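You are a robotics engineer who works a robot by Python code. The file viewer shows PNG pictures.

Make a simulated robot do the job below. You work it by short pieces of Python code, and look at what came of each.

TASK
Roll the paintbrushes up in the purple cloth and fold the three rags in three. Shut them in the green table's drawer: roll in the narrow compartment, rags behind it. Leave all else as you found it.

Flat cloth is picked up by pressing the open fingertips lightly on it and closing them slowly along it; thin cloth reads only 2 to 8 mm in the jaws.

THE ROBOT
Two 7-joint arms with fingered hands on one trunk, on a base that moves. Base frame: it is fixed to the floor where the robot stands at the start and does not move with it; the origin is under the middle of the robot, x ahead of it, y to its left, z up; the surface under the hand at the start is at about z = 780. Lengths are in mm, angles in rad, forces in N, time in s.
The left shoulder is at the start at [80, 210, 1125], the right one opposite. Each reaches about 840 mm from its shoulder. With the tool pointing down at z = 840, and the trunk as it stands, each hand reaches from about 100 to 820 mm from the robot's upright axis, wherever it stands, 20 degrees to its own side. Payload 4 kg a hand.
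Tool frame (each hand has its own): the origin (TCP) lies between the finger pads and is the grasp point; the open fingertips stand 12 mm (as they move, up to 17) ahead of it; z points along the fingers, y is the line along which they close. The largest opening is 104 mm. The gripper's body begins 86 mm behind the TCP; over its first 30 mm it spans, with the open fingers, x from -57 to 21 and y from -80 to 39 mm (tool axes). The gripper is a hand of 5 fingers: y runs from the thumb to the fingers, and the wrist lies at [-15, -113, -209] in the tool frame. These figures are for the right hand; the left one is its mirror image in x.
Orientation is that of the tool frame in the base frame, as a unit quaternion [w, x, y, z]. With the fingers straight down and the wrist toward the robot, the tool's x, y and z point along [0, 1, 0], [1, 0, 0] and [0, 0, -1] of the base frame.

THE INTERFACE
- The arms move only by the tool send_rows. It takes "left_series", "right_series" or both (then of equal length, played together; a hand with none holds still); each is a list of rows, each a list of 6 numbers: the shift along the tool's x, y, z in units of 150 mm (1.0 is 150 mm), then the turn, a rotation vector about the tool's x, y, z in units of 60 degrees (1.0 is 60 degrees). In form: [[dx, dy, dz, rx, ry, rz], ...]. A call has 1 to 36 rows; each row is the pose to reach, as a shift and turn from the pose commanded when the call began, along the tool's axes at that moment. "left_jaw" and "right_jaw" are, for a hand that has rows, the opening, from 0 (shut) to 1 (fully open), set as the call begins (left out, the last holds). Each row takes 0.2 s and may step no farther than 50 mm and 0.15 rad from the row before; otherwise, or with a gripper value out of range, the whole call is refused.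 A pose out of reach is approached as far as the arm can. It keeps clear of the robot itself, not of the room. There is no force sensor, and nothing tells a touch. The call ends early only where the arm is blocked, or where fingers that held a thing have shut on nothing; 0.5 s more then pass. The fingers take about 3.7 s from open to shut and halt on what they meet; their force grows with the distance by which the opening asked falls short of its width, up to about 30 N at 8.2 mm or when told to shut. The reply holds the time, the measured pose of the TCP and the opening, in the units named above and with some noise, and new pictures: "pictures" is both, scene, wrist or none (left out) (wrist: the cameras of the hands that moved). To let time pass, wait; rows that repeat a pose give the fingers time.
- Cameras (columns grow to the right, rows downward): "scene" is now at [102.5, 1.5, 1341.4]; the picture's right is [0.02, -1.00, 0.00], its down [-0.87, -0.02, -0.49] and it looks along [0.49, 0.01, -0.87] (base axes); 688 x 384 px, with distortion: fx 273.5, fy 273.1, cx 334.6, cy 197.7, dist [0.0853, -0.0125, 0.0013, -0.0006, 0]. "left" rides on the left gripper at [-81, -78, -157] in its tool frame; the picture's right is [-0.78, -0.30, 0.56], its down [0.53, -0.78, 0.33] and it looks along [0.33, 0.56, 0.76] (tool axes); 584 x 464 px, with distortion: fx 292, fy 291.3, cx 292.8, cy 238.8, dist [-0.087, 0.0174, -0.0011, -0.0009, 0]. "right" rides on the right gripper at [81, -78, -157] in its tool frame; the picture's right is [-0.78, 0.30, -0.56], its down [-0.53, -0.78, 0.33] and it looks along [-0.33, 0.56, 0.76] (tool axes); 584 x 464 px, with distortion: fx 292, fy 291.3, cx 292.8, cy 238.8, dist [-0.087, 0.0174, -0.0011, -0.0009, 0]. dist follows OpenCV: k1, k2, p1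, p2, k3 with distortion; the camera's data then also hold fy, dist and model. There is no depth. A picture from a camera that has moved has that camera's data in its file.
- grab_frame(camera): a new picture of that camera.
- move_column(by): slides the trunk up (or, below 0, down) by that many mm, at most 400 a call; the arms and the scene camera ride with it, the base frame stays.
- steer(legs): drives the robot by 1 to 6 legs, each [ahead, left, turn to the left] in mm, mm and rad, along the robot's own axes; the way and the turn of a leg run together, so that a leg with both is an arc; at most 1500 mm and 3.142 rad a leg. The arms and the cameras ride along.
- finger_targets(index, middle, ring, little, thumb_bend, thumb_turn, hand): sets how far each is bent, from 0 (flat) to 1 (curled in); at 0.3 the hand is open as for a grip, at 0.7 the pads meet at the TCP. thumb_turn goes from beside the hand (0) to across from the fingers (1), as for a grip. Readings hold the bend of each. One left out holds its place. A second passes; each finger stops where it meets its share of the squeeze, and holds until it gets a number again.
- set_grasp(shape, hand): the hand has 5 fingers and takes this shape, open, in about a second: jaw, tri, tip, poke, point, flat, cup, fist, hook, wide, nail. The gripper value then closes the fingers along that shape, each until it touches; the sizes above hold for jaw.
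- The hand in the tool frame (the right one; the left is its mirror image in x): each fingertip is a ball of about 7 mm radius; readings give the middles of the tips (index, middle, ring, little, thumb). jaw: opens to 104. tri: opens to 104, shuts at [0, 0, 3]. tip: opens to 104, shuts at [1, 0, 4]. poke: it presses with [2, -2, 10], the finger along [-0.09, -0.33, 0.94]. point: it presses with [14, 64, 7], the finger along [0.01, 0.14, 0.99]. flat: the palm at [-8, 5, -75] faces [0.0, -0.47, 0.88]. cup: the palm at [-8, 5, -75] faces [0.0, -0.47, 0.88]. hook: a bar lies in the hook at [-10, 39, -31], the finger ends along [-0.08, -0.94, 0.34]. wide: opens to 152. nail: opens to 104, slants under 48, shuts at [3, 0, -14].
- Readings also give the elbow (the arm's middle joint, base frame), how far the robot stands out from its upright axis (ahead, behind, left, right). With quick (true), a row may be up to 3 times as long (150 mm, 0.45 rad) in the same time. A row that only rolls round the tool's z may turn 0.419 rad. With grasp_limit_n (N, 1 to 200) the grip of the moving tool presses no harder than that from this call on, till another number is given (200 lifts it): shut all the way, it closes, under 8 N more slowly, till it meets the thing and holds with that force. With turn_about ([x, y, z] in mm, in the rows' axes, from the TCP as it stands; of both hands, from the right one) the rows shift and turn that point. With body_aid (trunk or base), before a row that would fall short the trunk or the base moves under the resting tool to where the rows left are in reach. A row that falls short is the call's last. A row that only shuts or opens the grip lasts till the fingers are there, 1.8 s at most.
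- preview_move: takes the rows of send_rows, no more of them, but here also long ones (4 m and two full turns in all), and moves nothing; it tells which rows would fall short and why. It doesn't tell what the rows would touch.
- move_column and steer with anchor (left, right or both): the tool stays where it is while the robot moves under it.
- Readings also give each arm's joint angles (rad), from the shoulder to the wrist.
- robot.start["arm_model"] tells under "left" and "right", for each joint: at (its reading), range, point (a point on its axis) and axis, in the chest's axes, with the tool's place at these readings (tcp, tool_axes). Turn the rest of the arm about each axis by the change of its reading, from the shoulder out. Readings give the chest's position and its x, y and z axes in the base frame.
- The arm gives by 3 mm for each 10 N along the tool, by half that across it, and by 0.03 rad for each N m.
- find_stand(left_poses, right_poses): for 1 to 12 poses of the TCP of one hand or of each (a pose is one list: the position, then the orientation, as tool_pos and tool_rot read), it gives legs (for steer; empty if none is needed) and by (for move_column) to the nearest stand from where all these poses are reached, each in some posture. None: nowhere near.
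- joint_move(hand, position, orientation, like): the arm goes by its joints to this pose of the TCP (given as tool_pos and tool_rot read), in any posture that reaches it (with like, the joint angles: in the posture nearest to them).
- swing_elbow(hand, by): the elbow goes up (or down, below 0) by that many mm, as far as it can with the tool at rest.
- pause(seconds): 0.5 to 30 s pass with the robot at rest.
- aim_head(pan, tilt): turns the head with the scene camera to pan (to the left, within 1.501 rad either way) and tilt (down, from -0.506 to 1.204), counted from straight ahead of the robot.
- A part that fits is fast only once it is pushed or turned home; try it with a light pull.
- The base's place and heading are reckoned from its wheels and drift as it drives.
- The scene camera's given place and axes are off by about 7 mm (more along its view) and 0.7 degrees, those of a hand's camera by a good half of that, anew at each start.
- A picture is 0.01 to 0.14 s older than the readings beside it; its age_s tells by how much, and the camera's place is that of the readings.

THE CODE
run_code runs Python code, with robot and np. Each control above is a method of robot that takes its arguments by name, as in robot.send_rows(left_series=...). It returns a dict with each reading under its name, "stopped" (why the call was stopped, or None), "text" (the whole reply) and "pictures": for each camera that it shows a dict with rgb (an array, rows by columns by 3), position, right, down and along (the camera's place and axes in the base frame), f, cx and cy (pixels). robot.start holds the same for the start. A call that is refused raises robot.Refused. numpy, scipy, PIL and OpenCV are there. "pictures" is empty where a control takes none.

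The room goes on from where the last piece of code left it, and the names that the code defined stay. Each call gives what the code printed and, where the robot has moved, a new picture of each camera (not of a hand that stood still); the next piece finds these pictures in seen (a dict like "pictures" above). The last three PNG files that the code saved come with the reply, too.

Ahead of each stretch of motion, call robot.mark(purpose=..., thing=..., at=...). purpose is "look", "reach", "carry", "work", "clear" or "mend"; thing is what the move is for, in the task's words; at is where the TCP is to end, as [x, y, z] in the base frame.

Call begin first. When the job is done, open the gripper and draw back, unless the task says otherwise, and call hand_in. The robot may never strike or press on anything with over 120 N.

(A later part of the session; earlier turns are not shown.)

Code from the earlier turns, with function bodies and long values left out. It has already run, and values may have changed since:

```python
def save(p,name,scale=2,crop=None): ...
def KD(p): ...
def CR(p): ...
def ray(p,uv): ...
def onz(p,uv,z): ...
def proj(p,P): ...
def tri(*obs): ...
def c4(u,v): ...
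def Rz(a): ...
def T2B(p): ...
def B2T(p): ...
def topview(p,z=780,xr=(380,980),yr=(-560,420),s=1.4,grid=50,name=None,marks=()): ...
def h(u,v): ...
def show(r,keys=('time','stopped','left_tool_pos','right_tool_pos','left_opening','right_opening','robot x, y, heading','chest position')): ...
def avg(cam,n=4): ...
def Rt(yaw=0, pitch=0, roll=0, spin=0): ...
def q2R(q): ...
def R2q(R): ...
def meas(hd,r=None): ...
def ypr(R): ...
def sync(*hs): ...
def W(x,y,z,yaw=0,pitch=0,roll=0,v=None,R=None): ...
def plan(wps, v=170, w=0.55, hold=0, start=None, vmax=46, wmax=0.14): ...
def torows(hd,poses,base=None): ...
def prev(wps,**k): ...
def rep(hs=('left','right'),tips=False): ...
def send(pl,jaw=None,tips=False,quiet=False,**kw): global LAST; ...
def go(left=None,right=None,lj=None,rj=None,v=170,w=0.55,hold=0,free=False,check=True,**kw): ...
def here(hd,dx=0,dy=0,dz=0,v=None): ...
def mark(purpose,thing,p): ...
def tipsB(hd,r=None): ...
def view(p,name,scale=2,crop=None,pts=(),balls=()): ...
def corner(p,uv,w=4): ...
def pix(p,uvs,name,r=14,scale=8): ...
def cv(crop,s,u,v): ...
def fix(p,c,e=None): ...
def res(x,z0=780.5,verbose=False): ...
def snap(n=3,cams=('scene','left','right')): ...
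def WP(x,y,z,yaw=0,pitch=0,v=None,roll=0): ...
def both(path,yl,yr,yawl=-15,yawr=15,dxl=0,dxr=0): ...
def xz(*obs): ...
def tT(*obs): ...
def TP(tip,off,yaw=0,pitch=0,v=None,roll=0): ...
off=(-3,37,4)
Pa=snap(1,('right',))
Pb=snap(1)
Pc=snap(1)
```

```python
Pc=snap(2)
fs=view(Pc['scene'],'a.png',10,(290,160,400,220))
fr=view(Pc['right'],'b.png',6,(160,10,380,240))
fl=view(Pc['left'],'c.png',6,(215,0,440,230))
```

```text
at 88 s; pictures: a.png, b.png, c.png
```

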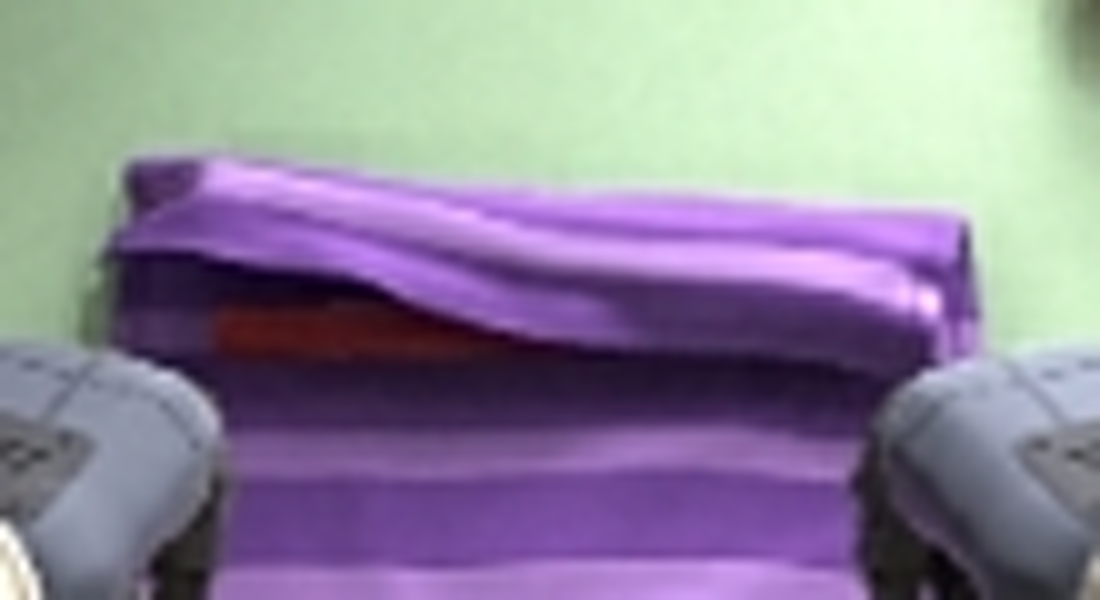

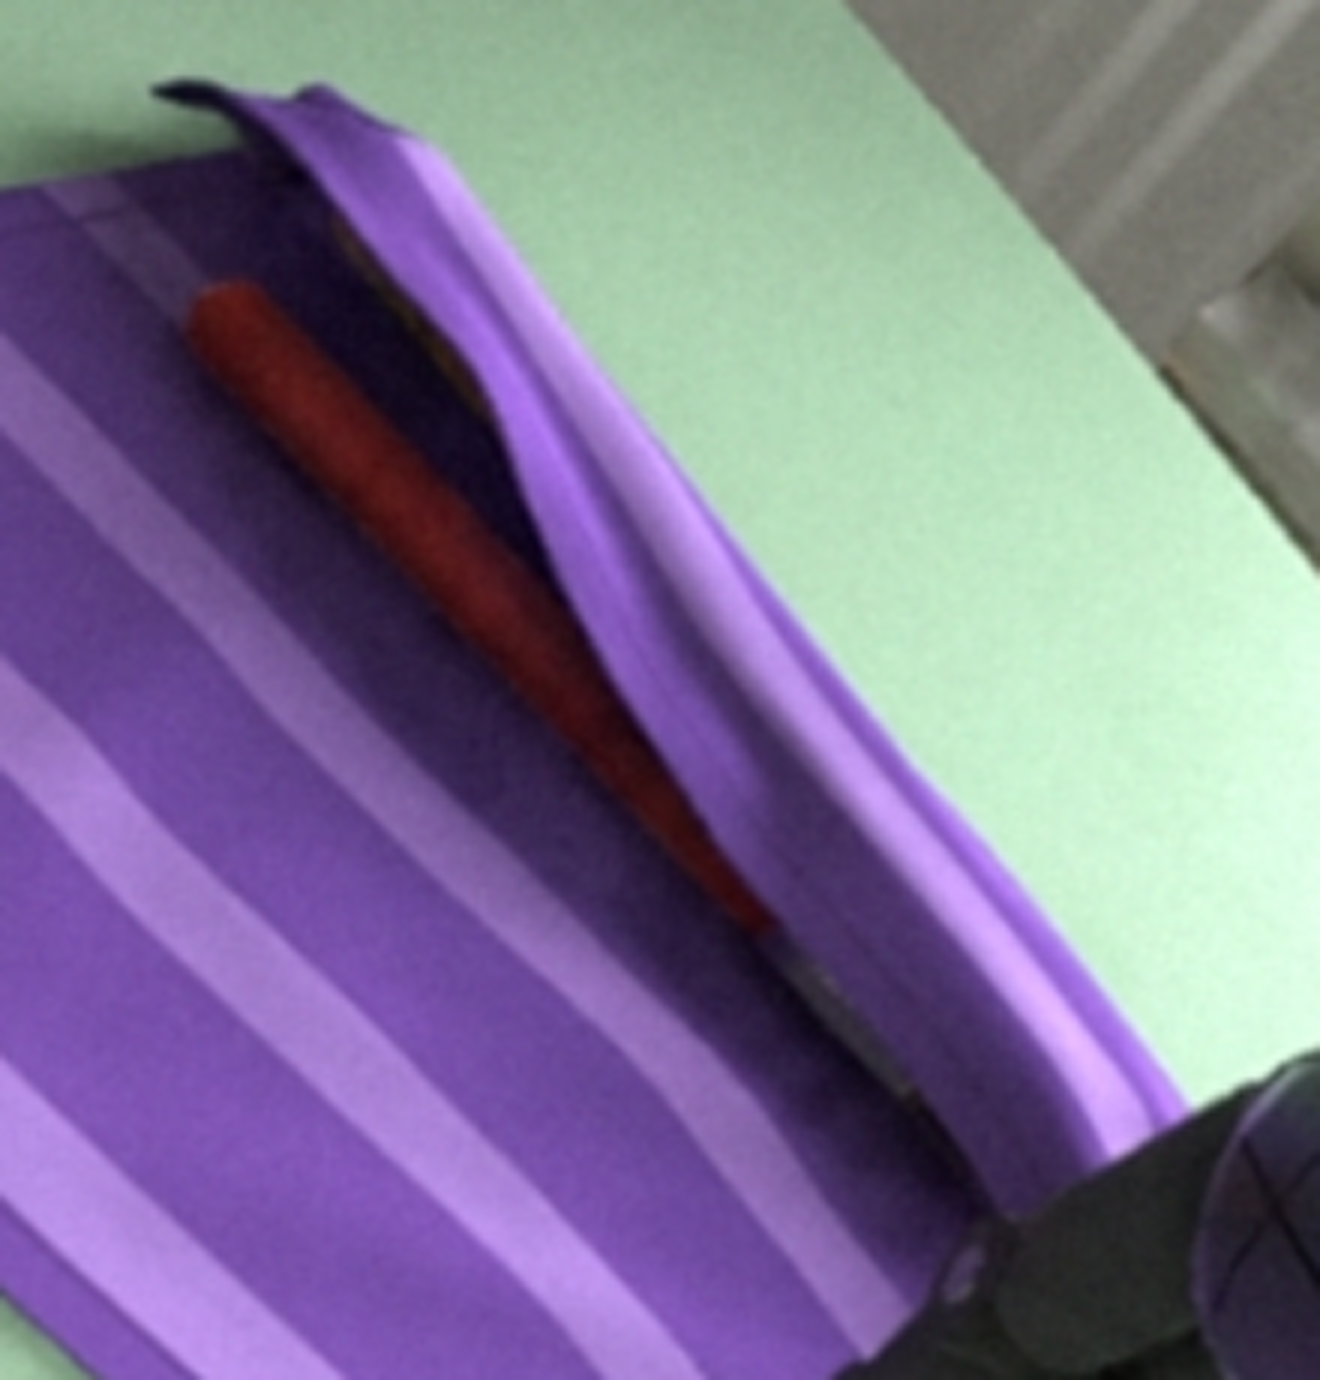

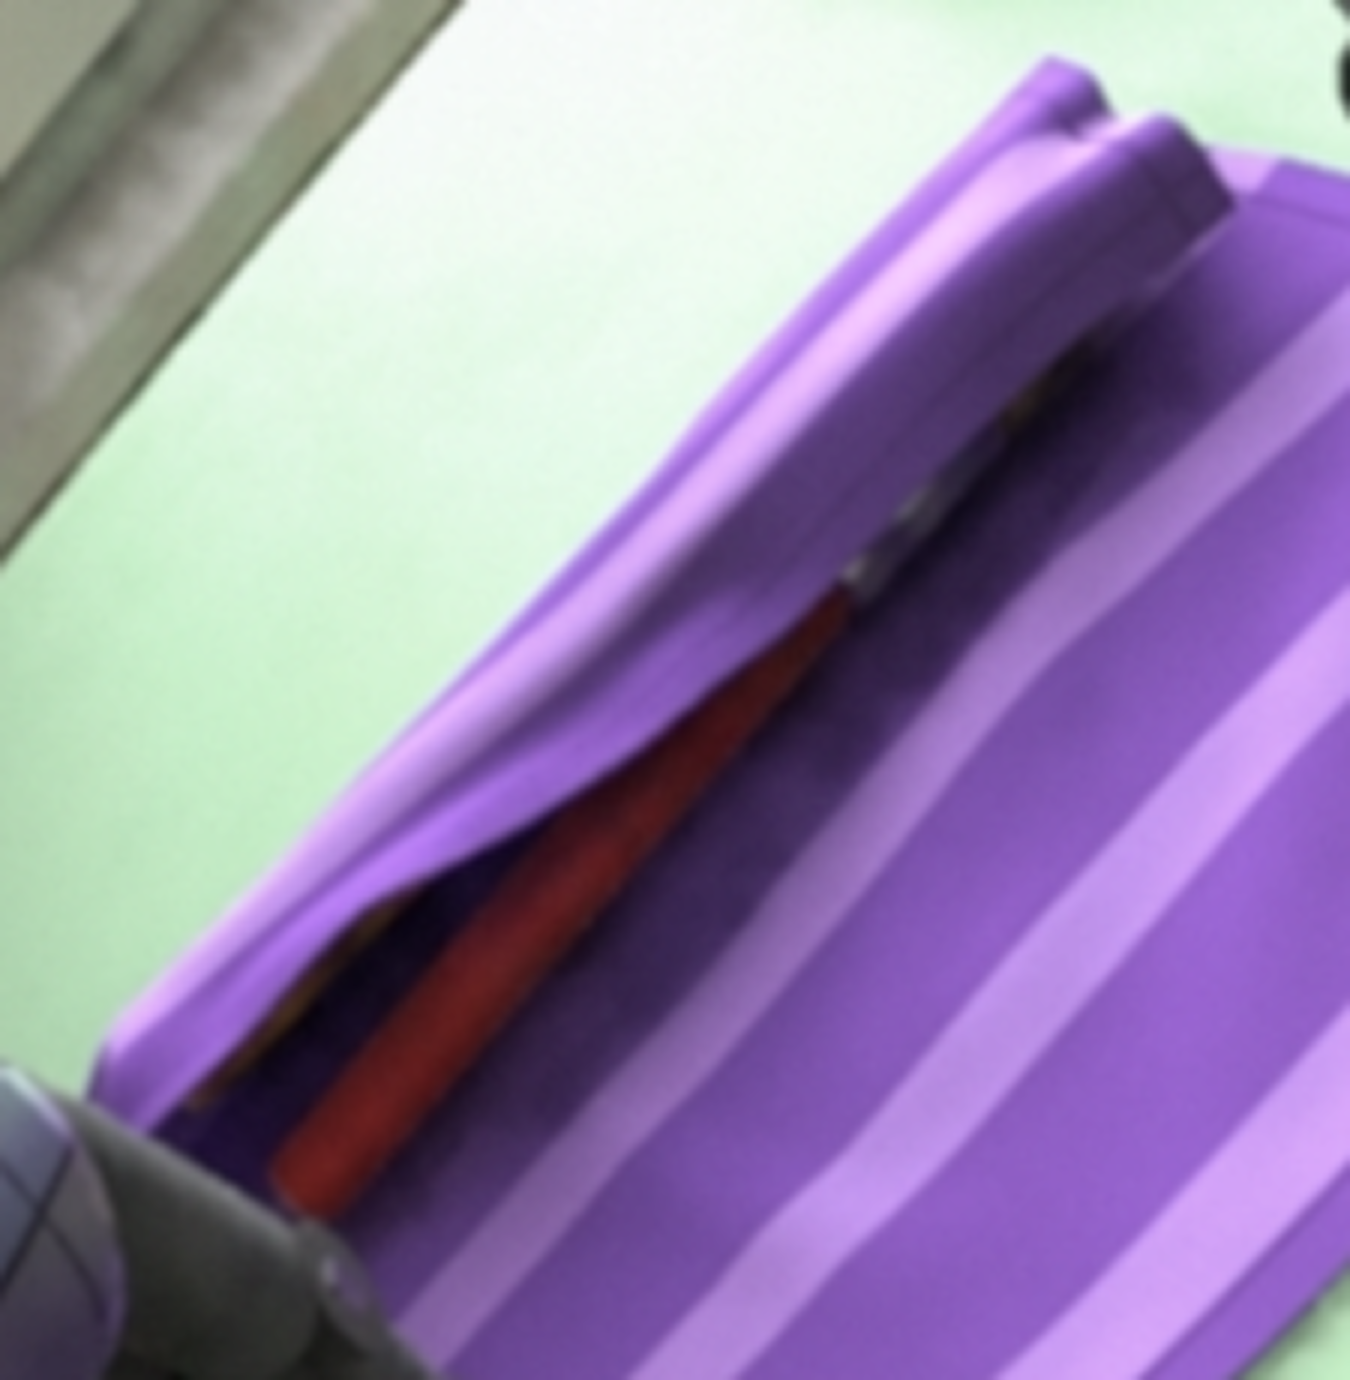

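```python
s_,r_,l_=Pc['scene'],Pc['right'],Pc['left']
print('flap L corner',tT((s_,fs(103,262)),(r_,fr(153,92))))
print('flap R corner',tT((s_,fs(915,385)),(l_,fl(1233,205))))
print('red end',tT((s_,fs(218,330)),(r_,fr(210,300)),(l_,fl(290,1190))))
print('yellow end',tT((r_,fr(335,220)),(l_,fl(195,1100))))
print('top L',tT((s_,fs(205,180)),(r_,fr(410,145)),(l_,fl(108,1045))))
print('far R',tT((s_,fs(965,220)),(l_,fl(1055,60))))
for z in (795,805): print([B2T(onz(s_,fs(*u),z)) for u in ((130,160),(200,157),(500,188),(800,203),(960,213))])
```

```text
flap L corner (array([668.2,  -3.4, 789.4]), [0.2, 0.2])
flap R corner (array([ 631.7, -226.4,  794.6]), [0.3, 0.3])
red end (array([648.6, -36.4, 787.4]), [0.2, 0.4, 0.5])
yellow end (array([674.7, -34.6, 793.5]), [0.0, 0.0])
top L (array([688.4, -31.9, 803.2]), [0.8, 1.0, 1.0])
far R (array([ 684.3, -243.9,  794.4]), [0.9, 0.9])
[array([699. ,  -9.2, 795. ]), array([700.5, -28.8, 795. ]), array([ 692.2, -113.6,  795. ]), array([ 689.3, -197.6,  795. ]), array([ 687., -242.,  795.])]
[array([692.3, -10.7, 805. ]), array([693.8, -30. , 805. ]), array([ 685.7, -113.5,  805. ]), array([ 682.8, -196.2,  805. ]), array([ 680.5, -239.9,  805. ])]
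at 88 s; pictures: none, as the robot has not moved
```

```python
offL=(3,37,4)
mark('mend','purple cloth: tighten the left end',[600,-58,815])
r=go(left=[WP(590,-35,850,-10,5),TP((700,-56,842),offL,0,15),TP((713,-56,815),offL,0,15,v=80),TP((709,-56,796),offL,0,15,v=60)],lj=60,v=140,quiet=True)
r=go(left=[TP(t,offL,0,15) for t in [(695,-56,797),(686,-56,805),(676,-56,812),(660,-56,814),(646,-56,811),(635,-56,803),(627,-56,796)]],v=40)
Pd=snap(1)
view(Pd['right'],'b.png',5,(120,0,380,240));view(Pd['left'],'c.png',3,(150,50,500,400))
```

```text
t=93.0 
  left pos [592.7 -59.5 809.6] ypr [ 0.  15.2 -0.3] err [ 0.4 -0.5  0.2] open 59.3 q [-0.85, 0.23, 0.44, 1.68, -0.24, -1.53, 0.37] elbow [278.  59. 929.]
at 93 s; pictures: scene, left, b.png, c.png
```

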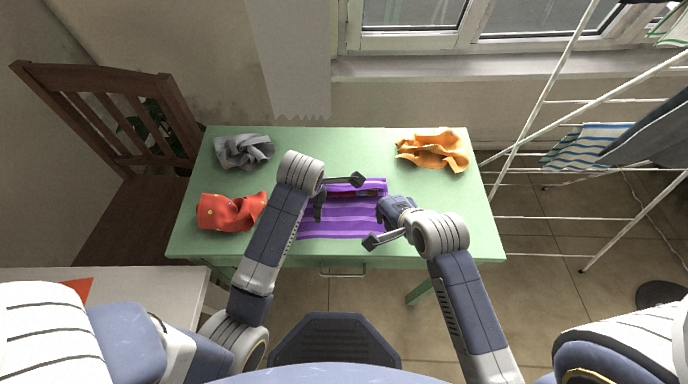

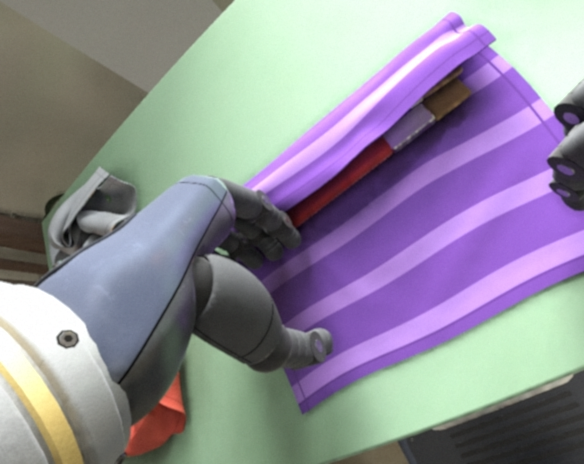

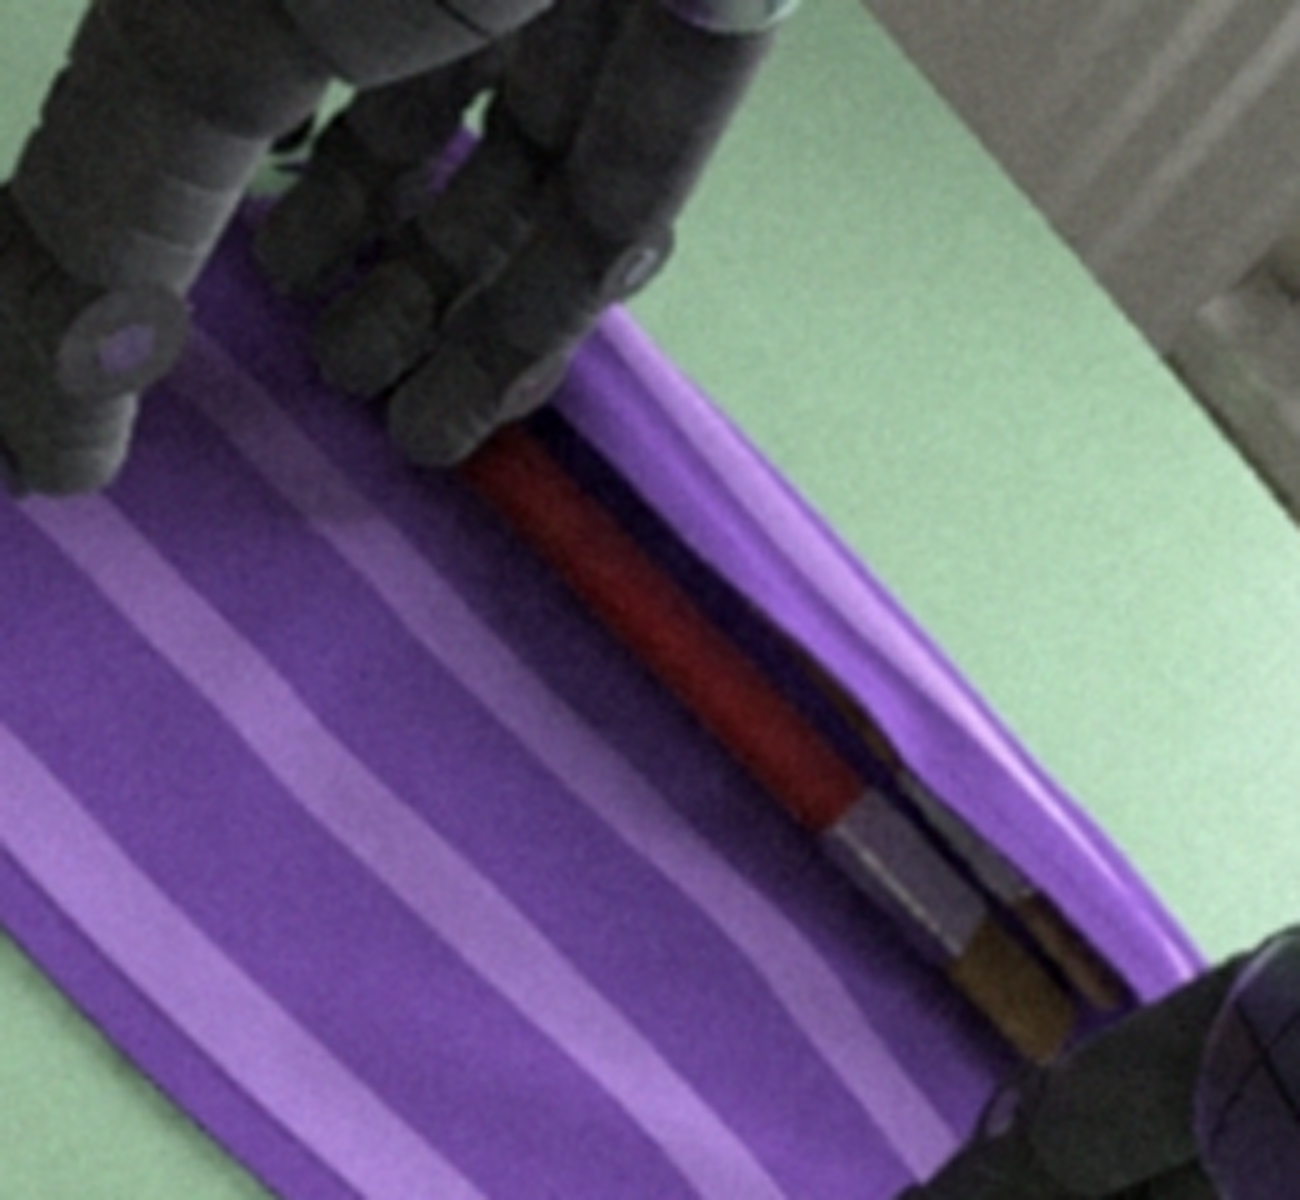

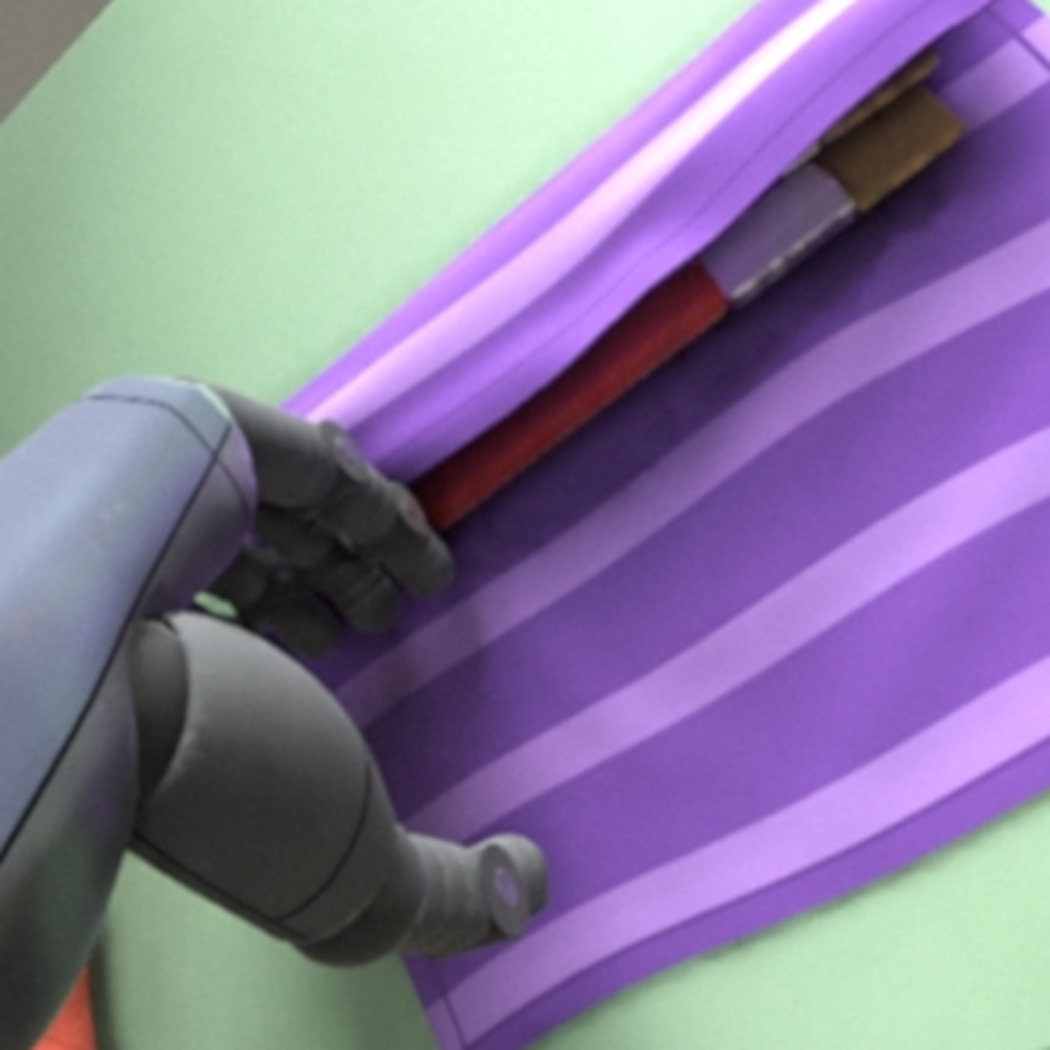

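```python
Pe=snap(2)
fs=view(Pe['scene'],'a.png',10,(290,160,400,220))
fr=view(Pe['right'],'b.png',6,(160,10,380,240))
fl=view(Pe['left'],'c.png',5,(230,0,530,270))
```

```text
at 93 s; pictures: a.png, b.png, c.png
```

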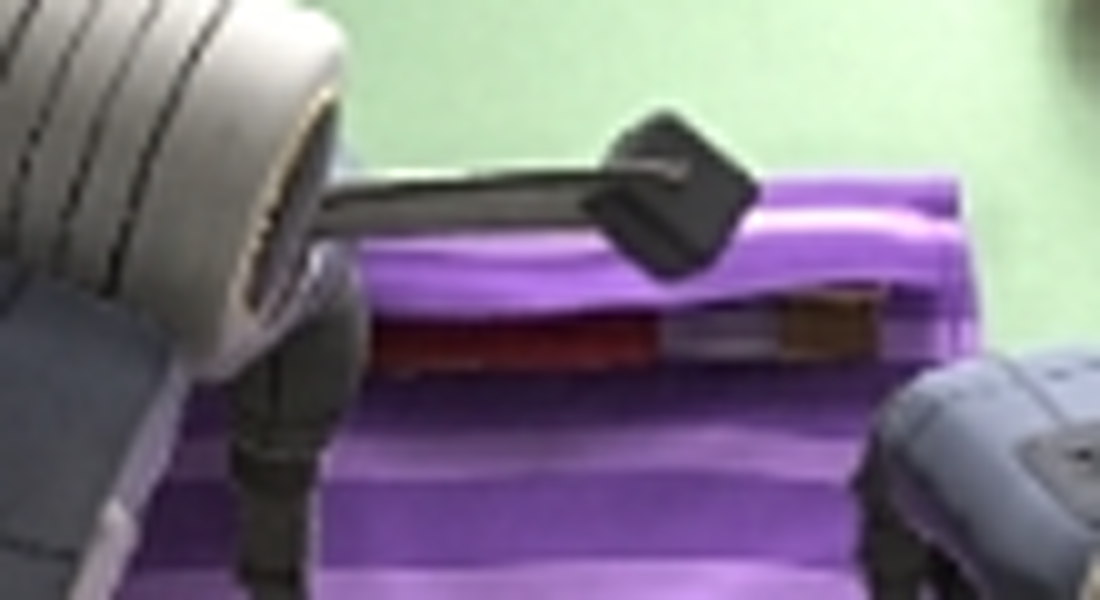

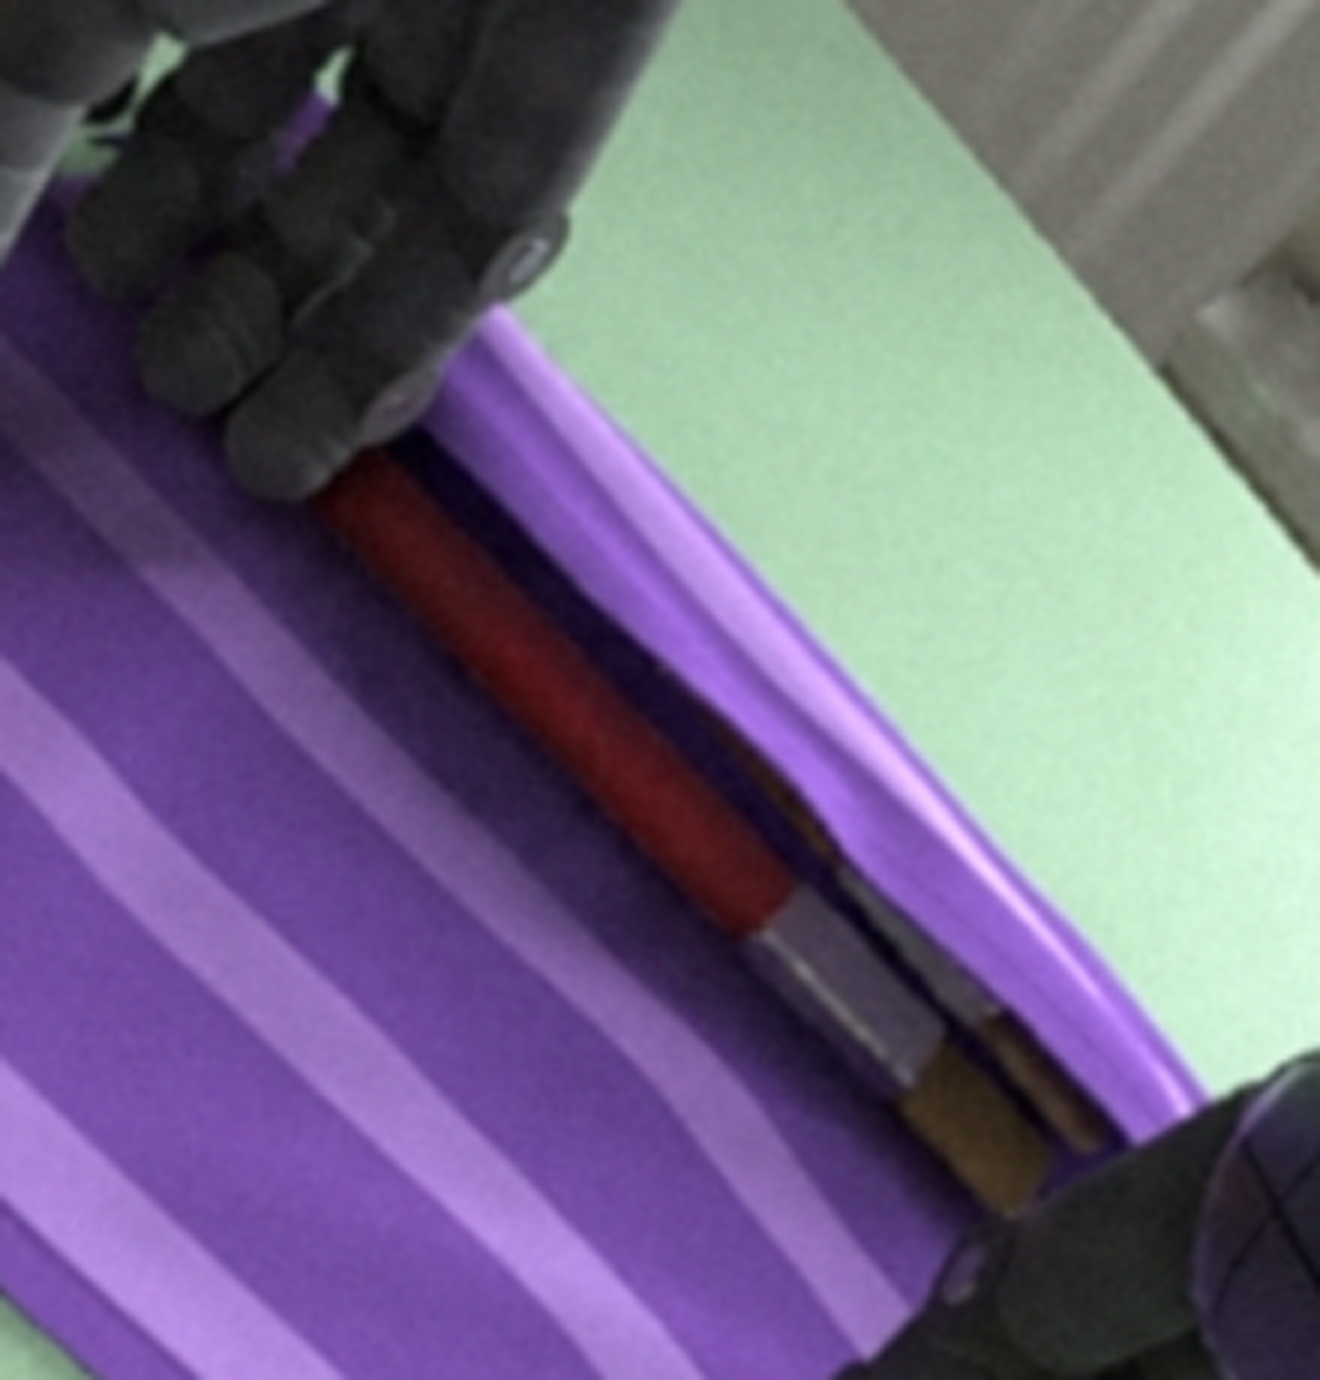

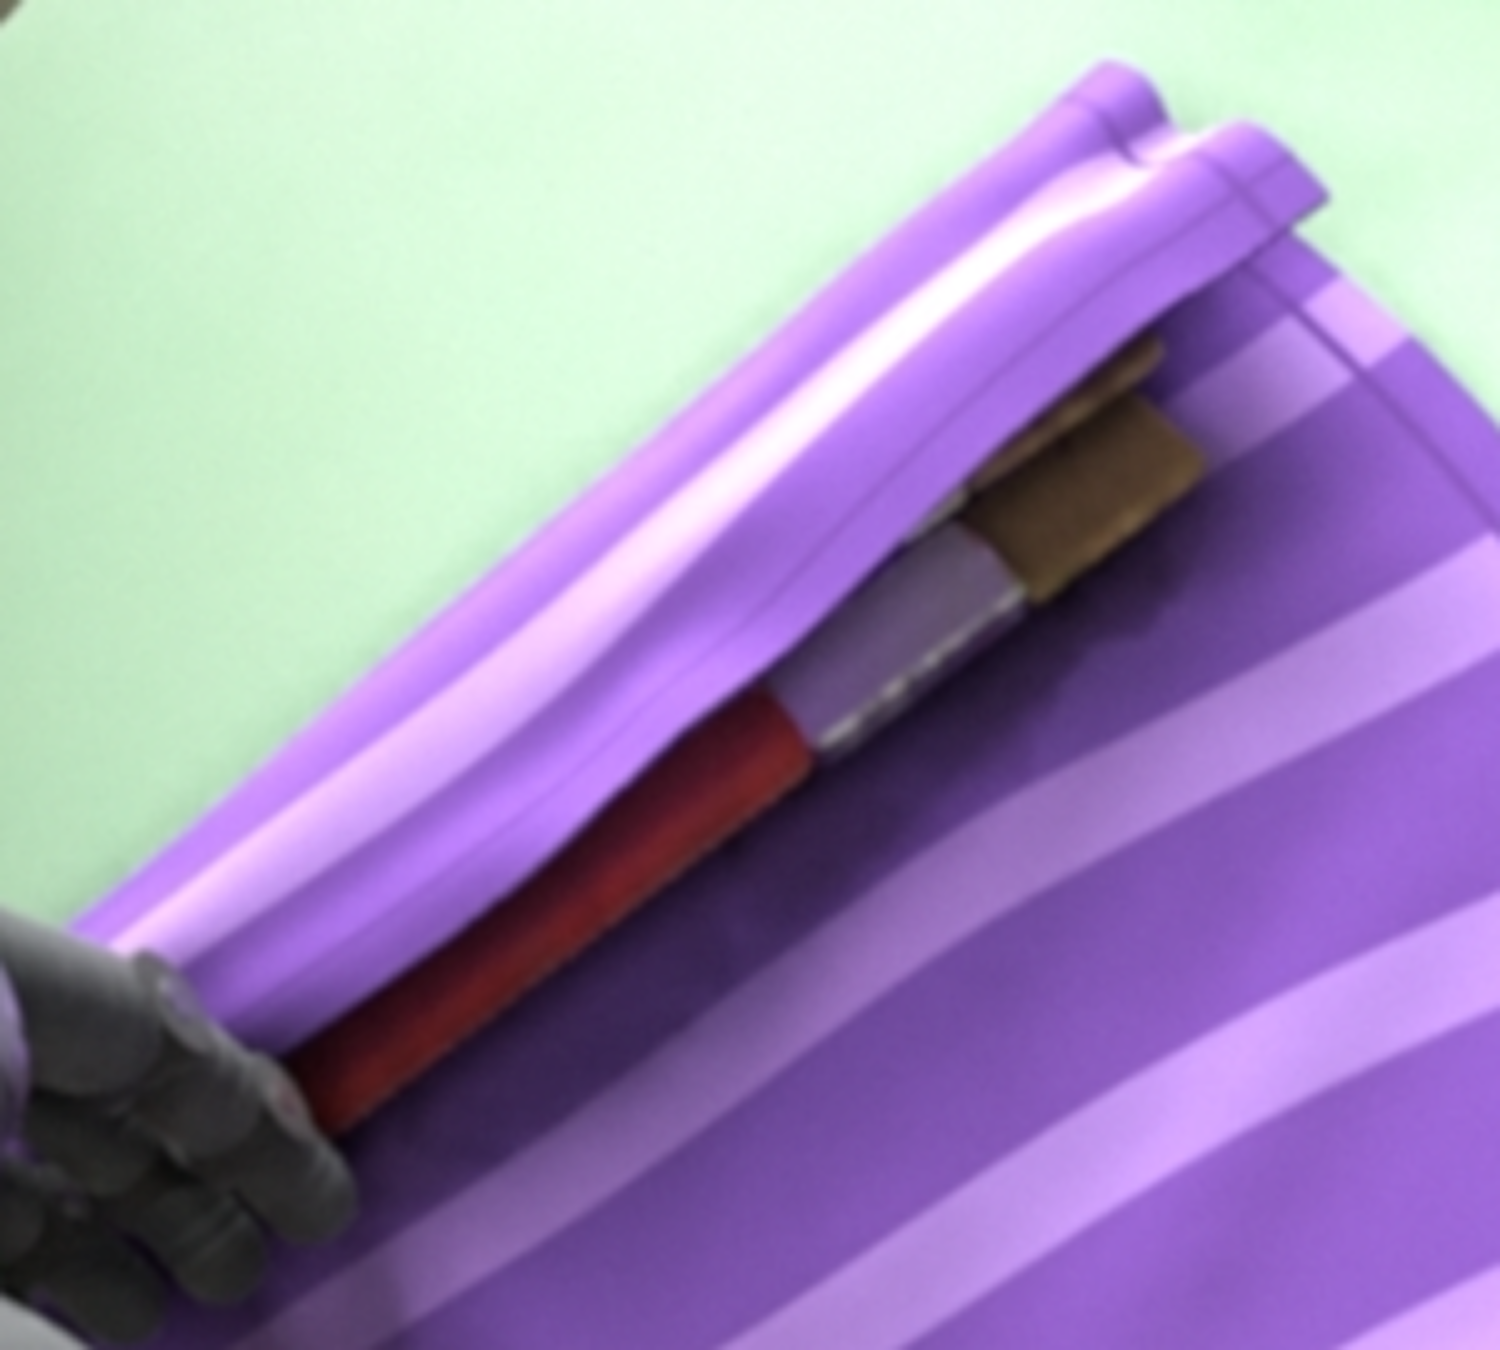

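```python
mark('reach','near edge of the purple cloth',[542,-223,791])
sync('left','right')
r=go(left=[WP(570,-45,816,-7,8),WP(541,-25,810,-15,0),WP(539.5,-23.7,798,-15,v=45),WP(539.5,-23.7,790.6,-15,v=20)],right=[here('right'),WP(542.4,-223.3,808,15),WP(542.4,-223.3,798,15,v=45),WP(542.4,-223.3,791,15,v=20)],lj=20,v=55,hold=1,tips=True)
r=go(left=[here('left',dx=4,dy=-1)],right=[here('right',dx=4,dy=1)],v=6,lj=0,rj=0,hold=2,tips=True,grasp_limit_n=15)
P8=snap(1)
view(P8['right'],'a.png',3,(0,0,400,400));view(P8['left'],'b.png',3,(184,0,584,400))
```

```text
t=95.4 
  left pos [539.4 -23.3 791.8] ypr [-14.9  -0.4   0.2] err [-0.1  0.4  1.2] open 19.4 q [-0.9, -0.28, 0.37, 1.96, -0.11, -1.08, 0.33] elbow [182. 178. 941.]
    tips [[-5.5, 17.0, 3.6], [11.1, 16.3, 4.1], [26.8, 18.1, 1.2], [43.7, 19.7, -12.8], [0.2, -18.7, 2.9]] bend [0.62, 0.62, 0.62, 0.62, 0.62, 1.0]
  right pos [ 542.7 -223.   792.7] ypr [15.1 -0.4  0.1] err [0.3 0.3 1.7] open 20.1 q [-0.27, -0.29, 0.01, 1.99, 0.01, -1.05, -0.0] elbow [ 151. -344.  943.]
    tips [[5.6, 16.9, 3.9], [-10.3, 16.4, 3.9], [-27.8, 16.9, 0.4], [-43.0, 19.2, -12.9], [-0.2, -18.7, 3.1]] bend [0.63, 0.62, 0.62, 0.62, 0.62, 1.0]
t=97.0 
  left pos [542.9 -24.9 792.5] ypr [-14.9  -0.4   0.1] err [-0.6 -0.2  1.9] open 0.0 q [-0.9, -0.26, 0.37, 1.95, -0.1, -1.09, 0.32] elbow [185. 174. 940.]
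    tips [[-3.2, 1.5, 3.8], [11.0, 3.2, 6.0], [27.8, -0.2, 0.5], [43.4, 2.5, -12.4], [1.1, -4.8, 3.8]] bend [0.71, 0.71, 0.72, 0.72, 0.7, 1.0]
  right pos [ 546.7 -221.1  793.9] ypr [15.2 -0.4  0.2] err [0.3 1.2 2.9] open 0.0 q [-0.27, -0.27, 0.01, 1.98, 0.01, -1.06, -0.0] elbow [ 156. -342.  941.]
    tips [[3.6, 0.7, 3.0], [-10.7, 2.9, 5.0], [-28.3, -0.2, 0.0], [-42.8, 1.3, -12.1], [-2.0, -5.2, 4.2]] bend [0.71, 0.7, 0.72, 0.72, 0.7, 1.0]
at 98 s; pictures: scene, right, left, a.png, b.png
```

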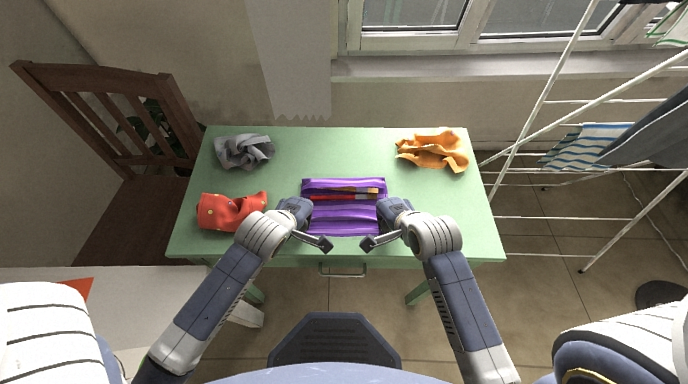

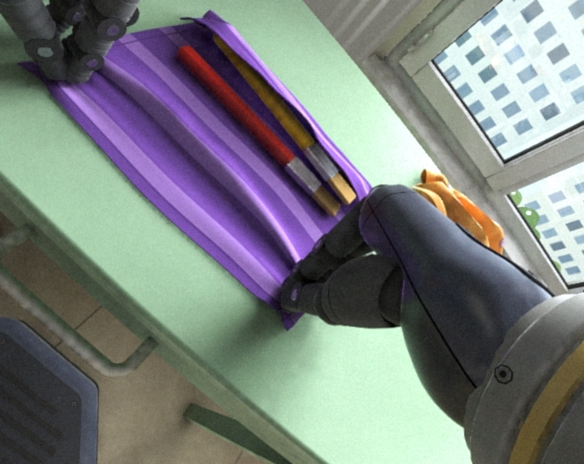

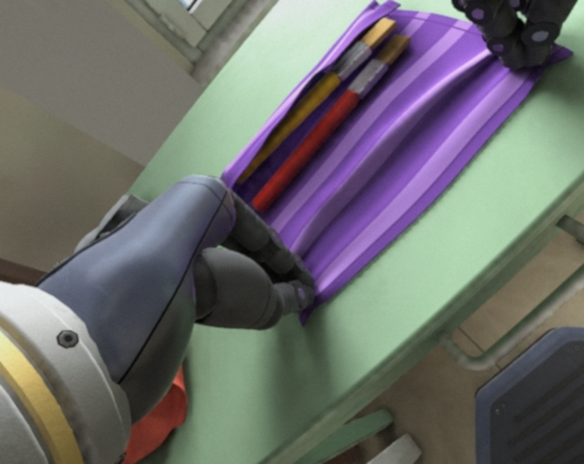

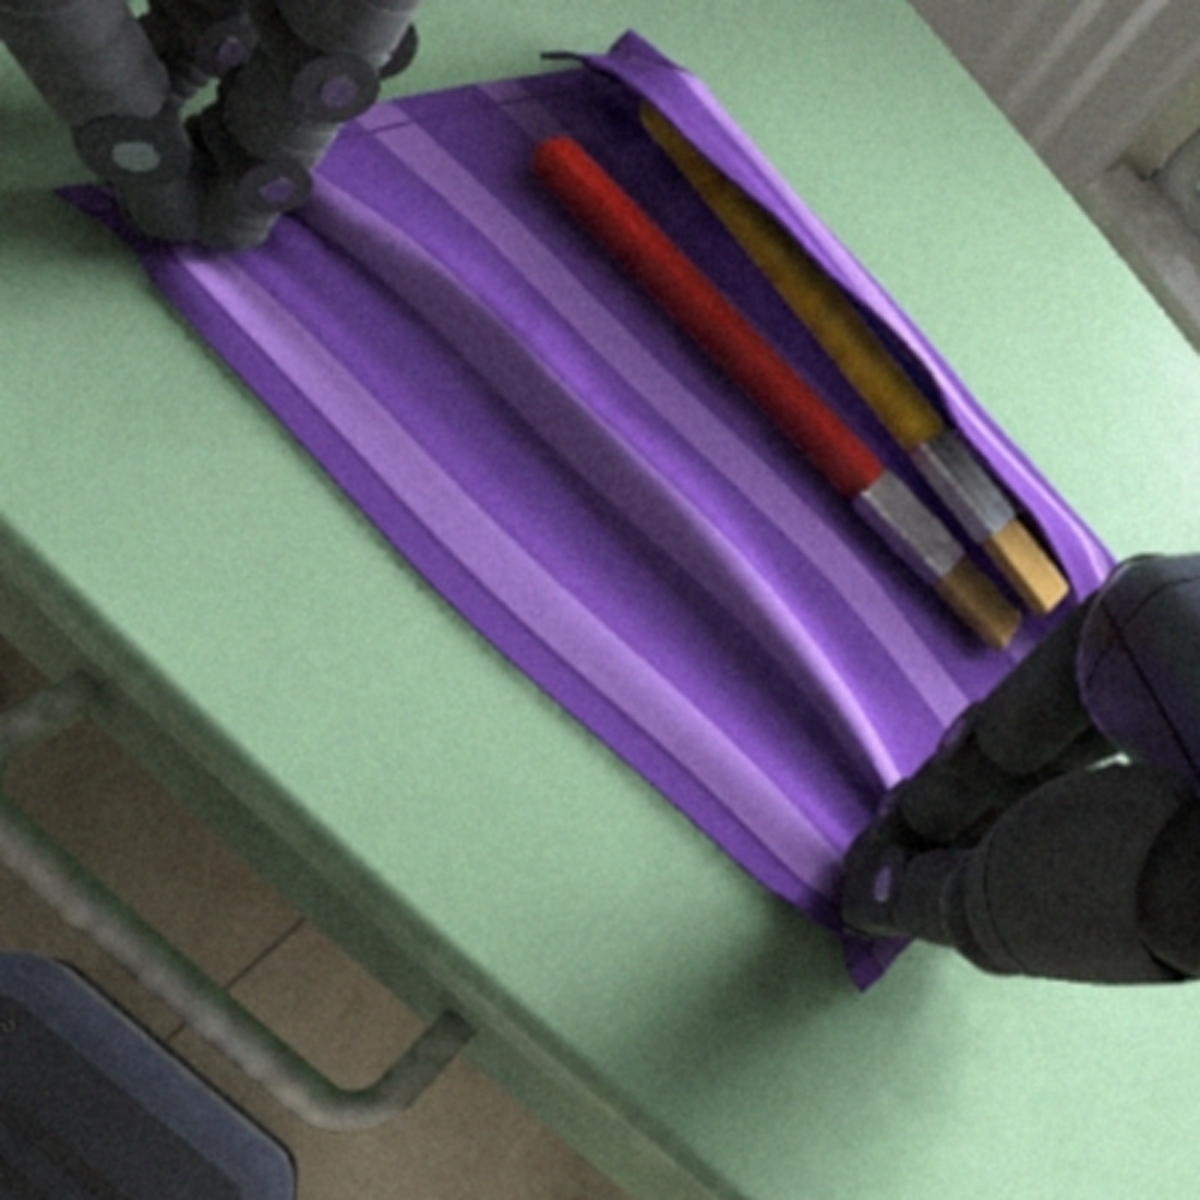

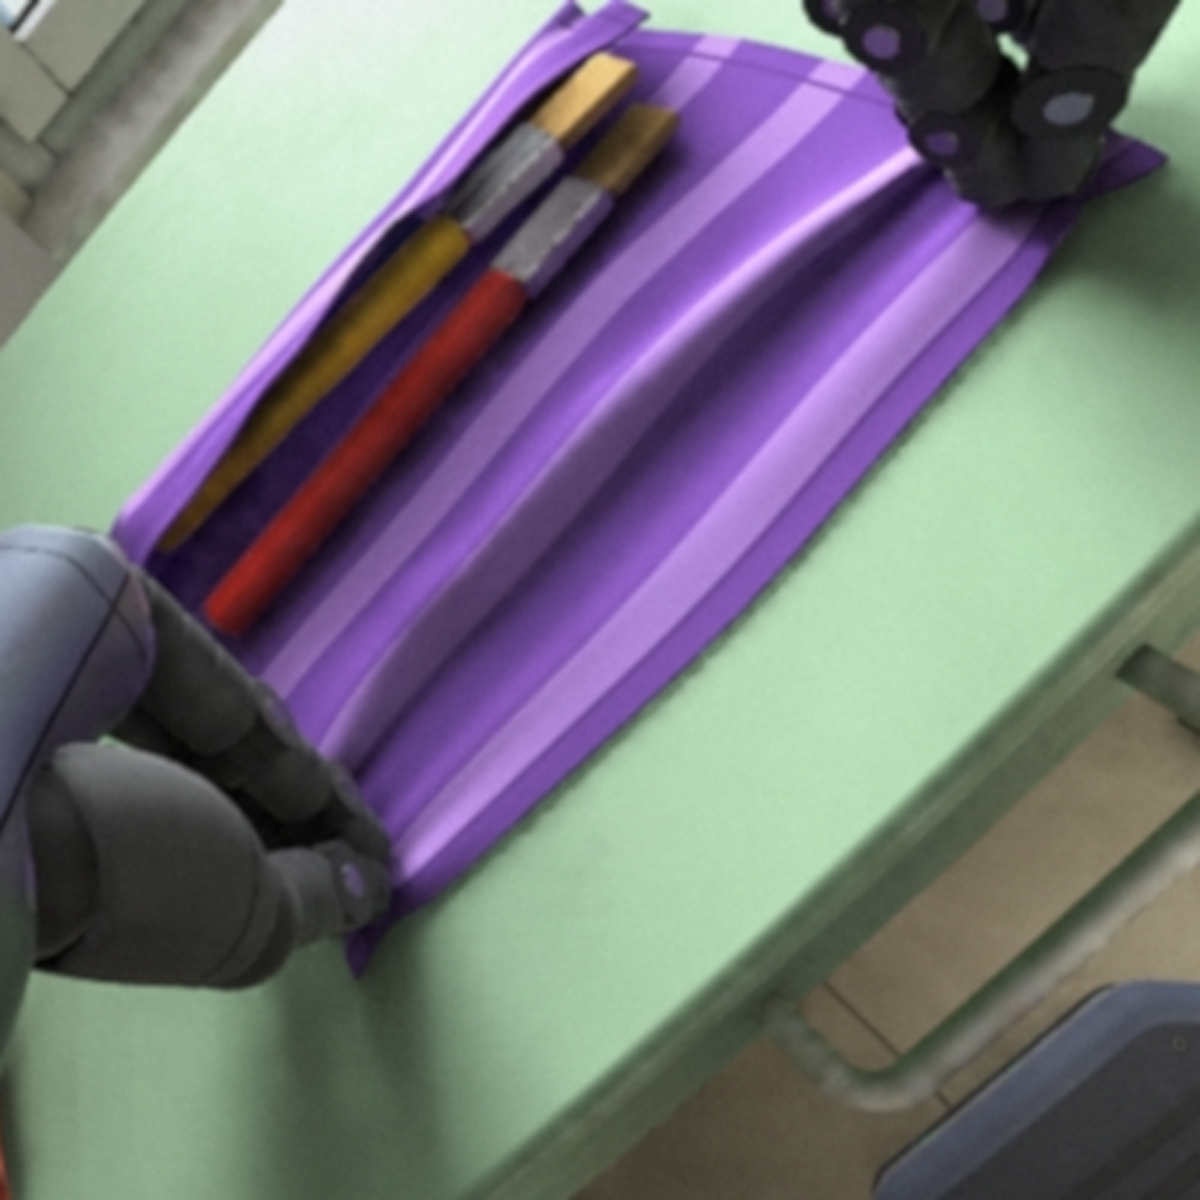

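```python
mark('mend','purple cloth: flap back over the paintbrushes',[655,-125,820])
r=go(left=[here('left',dz=8,v=40),WP(545,10,830,-22),WP(545,50,845,-32),WP(545,60,848,-35),WP(545,60,848,-35),WP(545,60,848,-35)],
     right=[here('right',dz=8,v=40),WP(590,-195,845,10,8),TP((715,-135,845),off,0,22),TP((724,-128,815),off,0,25,v=120),TP((712,-128,802),off,0,25,v=70),TP((688,-128,804),off,0,25,v=50)],lj=26,rj=60,v=190,w=0.66,tips=True)
Pe=snap(1)
fr=view(Pe['right'],'b.png',4,(100,80,400,400))
fl=view(Pe['left'],'c.png',5,(280,0,584,270))
```

```text
t=100.7 
  left pos [544.6  60.7 847.9] ypr [-34.6   0.1   0.4] err [-0.4  0.7 -0.1] open 26.2 q [-0.84, -0.23, 0.86, 2.08, 0.51, -1.36, -0.52] elbow [183. 155. 936.]
    tips [[-6.2, 20.5, 4.0], [11.1, 19.7, 3.9], [26.9, 20.6, 0.2], [41.9, 21.8, -12.2], [-0.4, -21.5, 4.1]] bend [0.6, 0.6, 0.6, 0.6, 0.6, 1.0]
  right pos [ 656.  -125.7  823.3] ypr [ 0.1 25.1  0.3] err [-0.1 -0.7  0. ] open 59.3 q [-0.39, 0.56, -0.04, 1.29, -0.06, -1.66, 0.42] elbow [ 383. -262.  960.]
    tips [[5.7, 37.5, 4.6], [-10.6, 37.8, 4.3], [-27.1, 38.5, -0.3], [-42.6, 40.4, -12.0], [0.2, -37.8, 3.0]] bend [0.47, 0.47, 0.47, 0.47, 0.48, 1.0]
at 101 s; pictures: scene, right, left, b.png, c.png
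```

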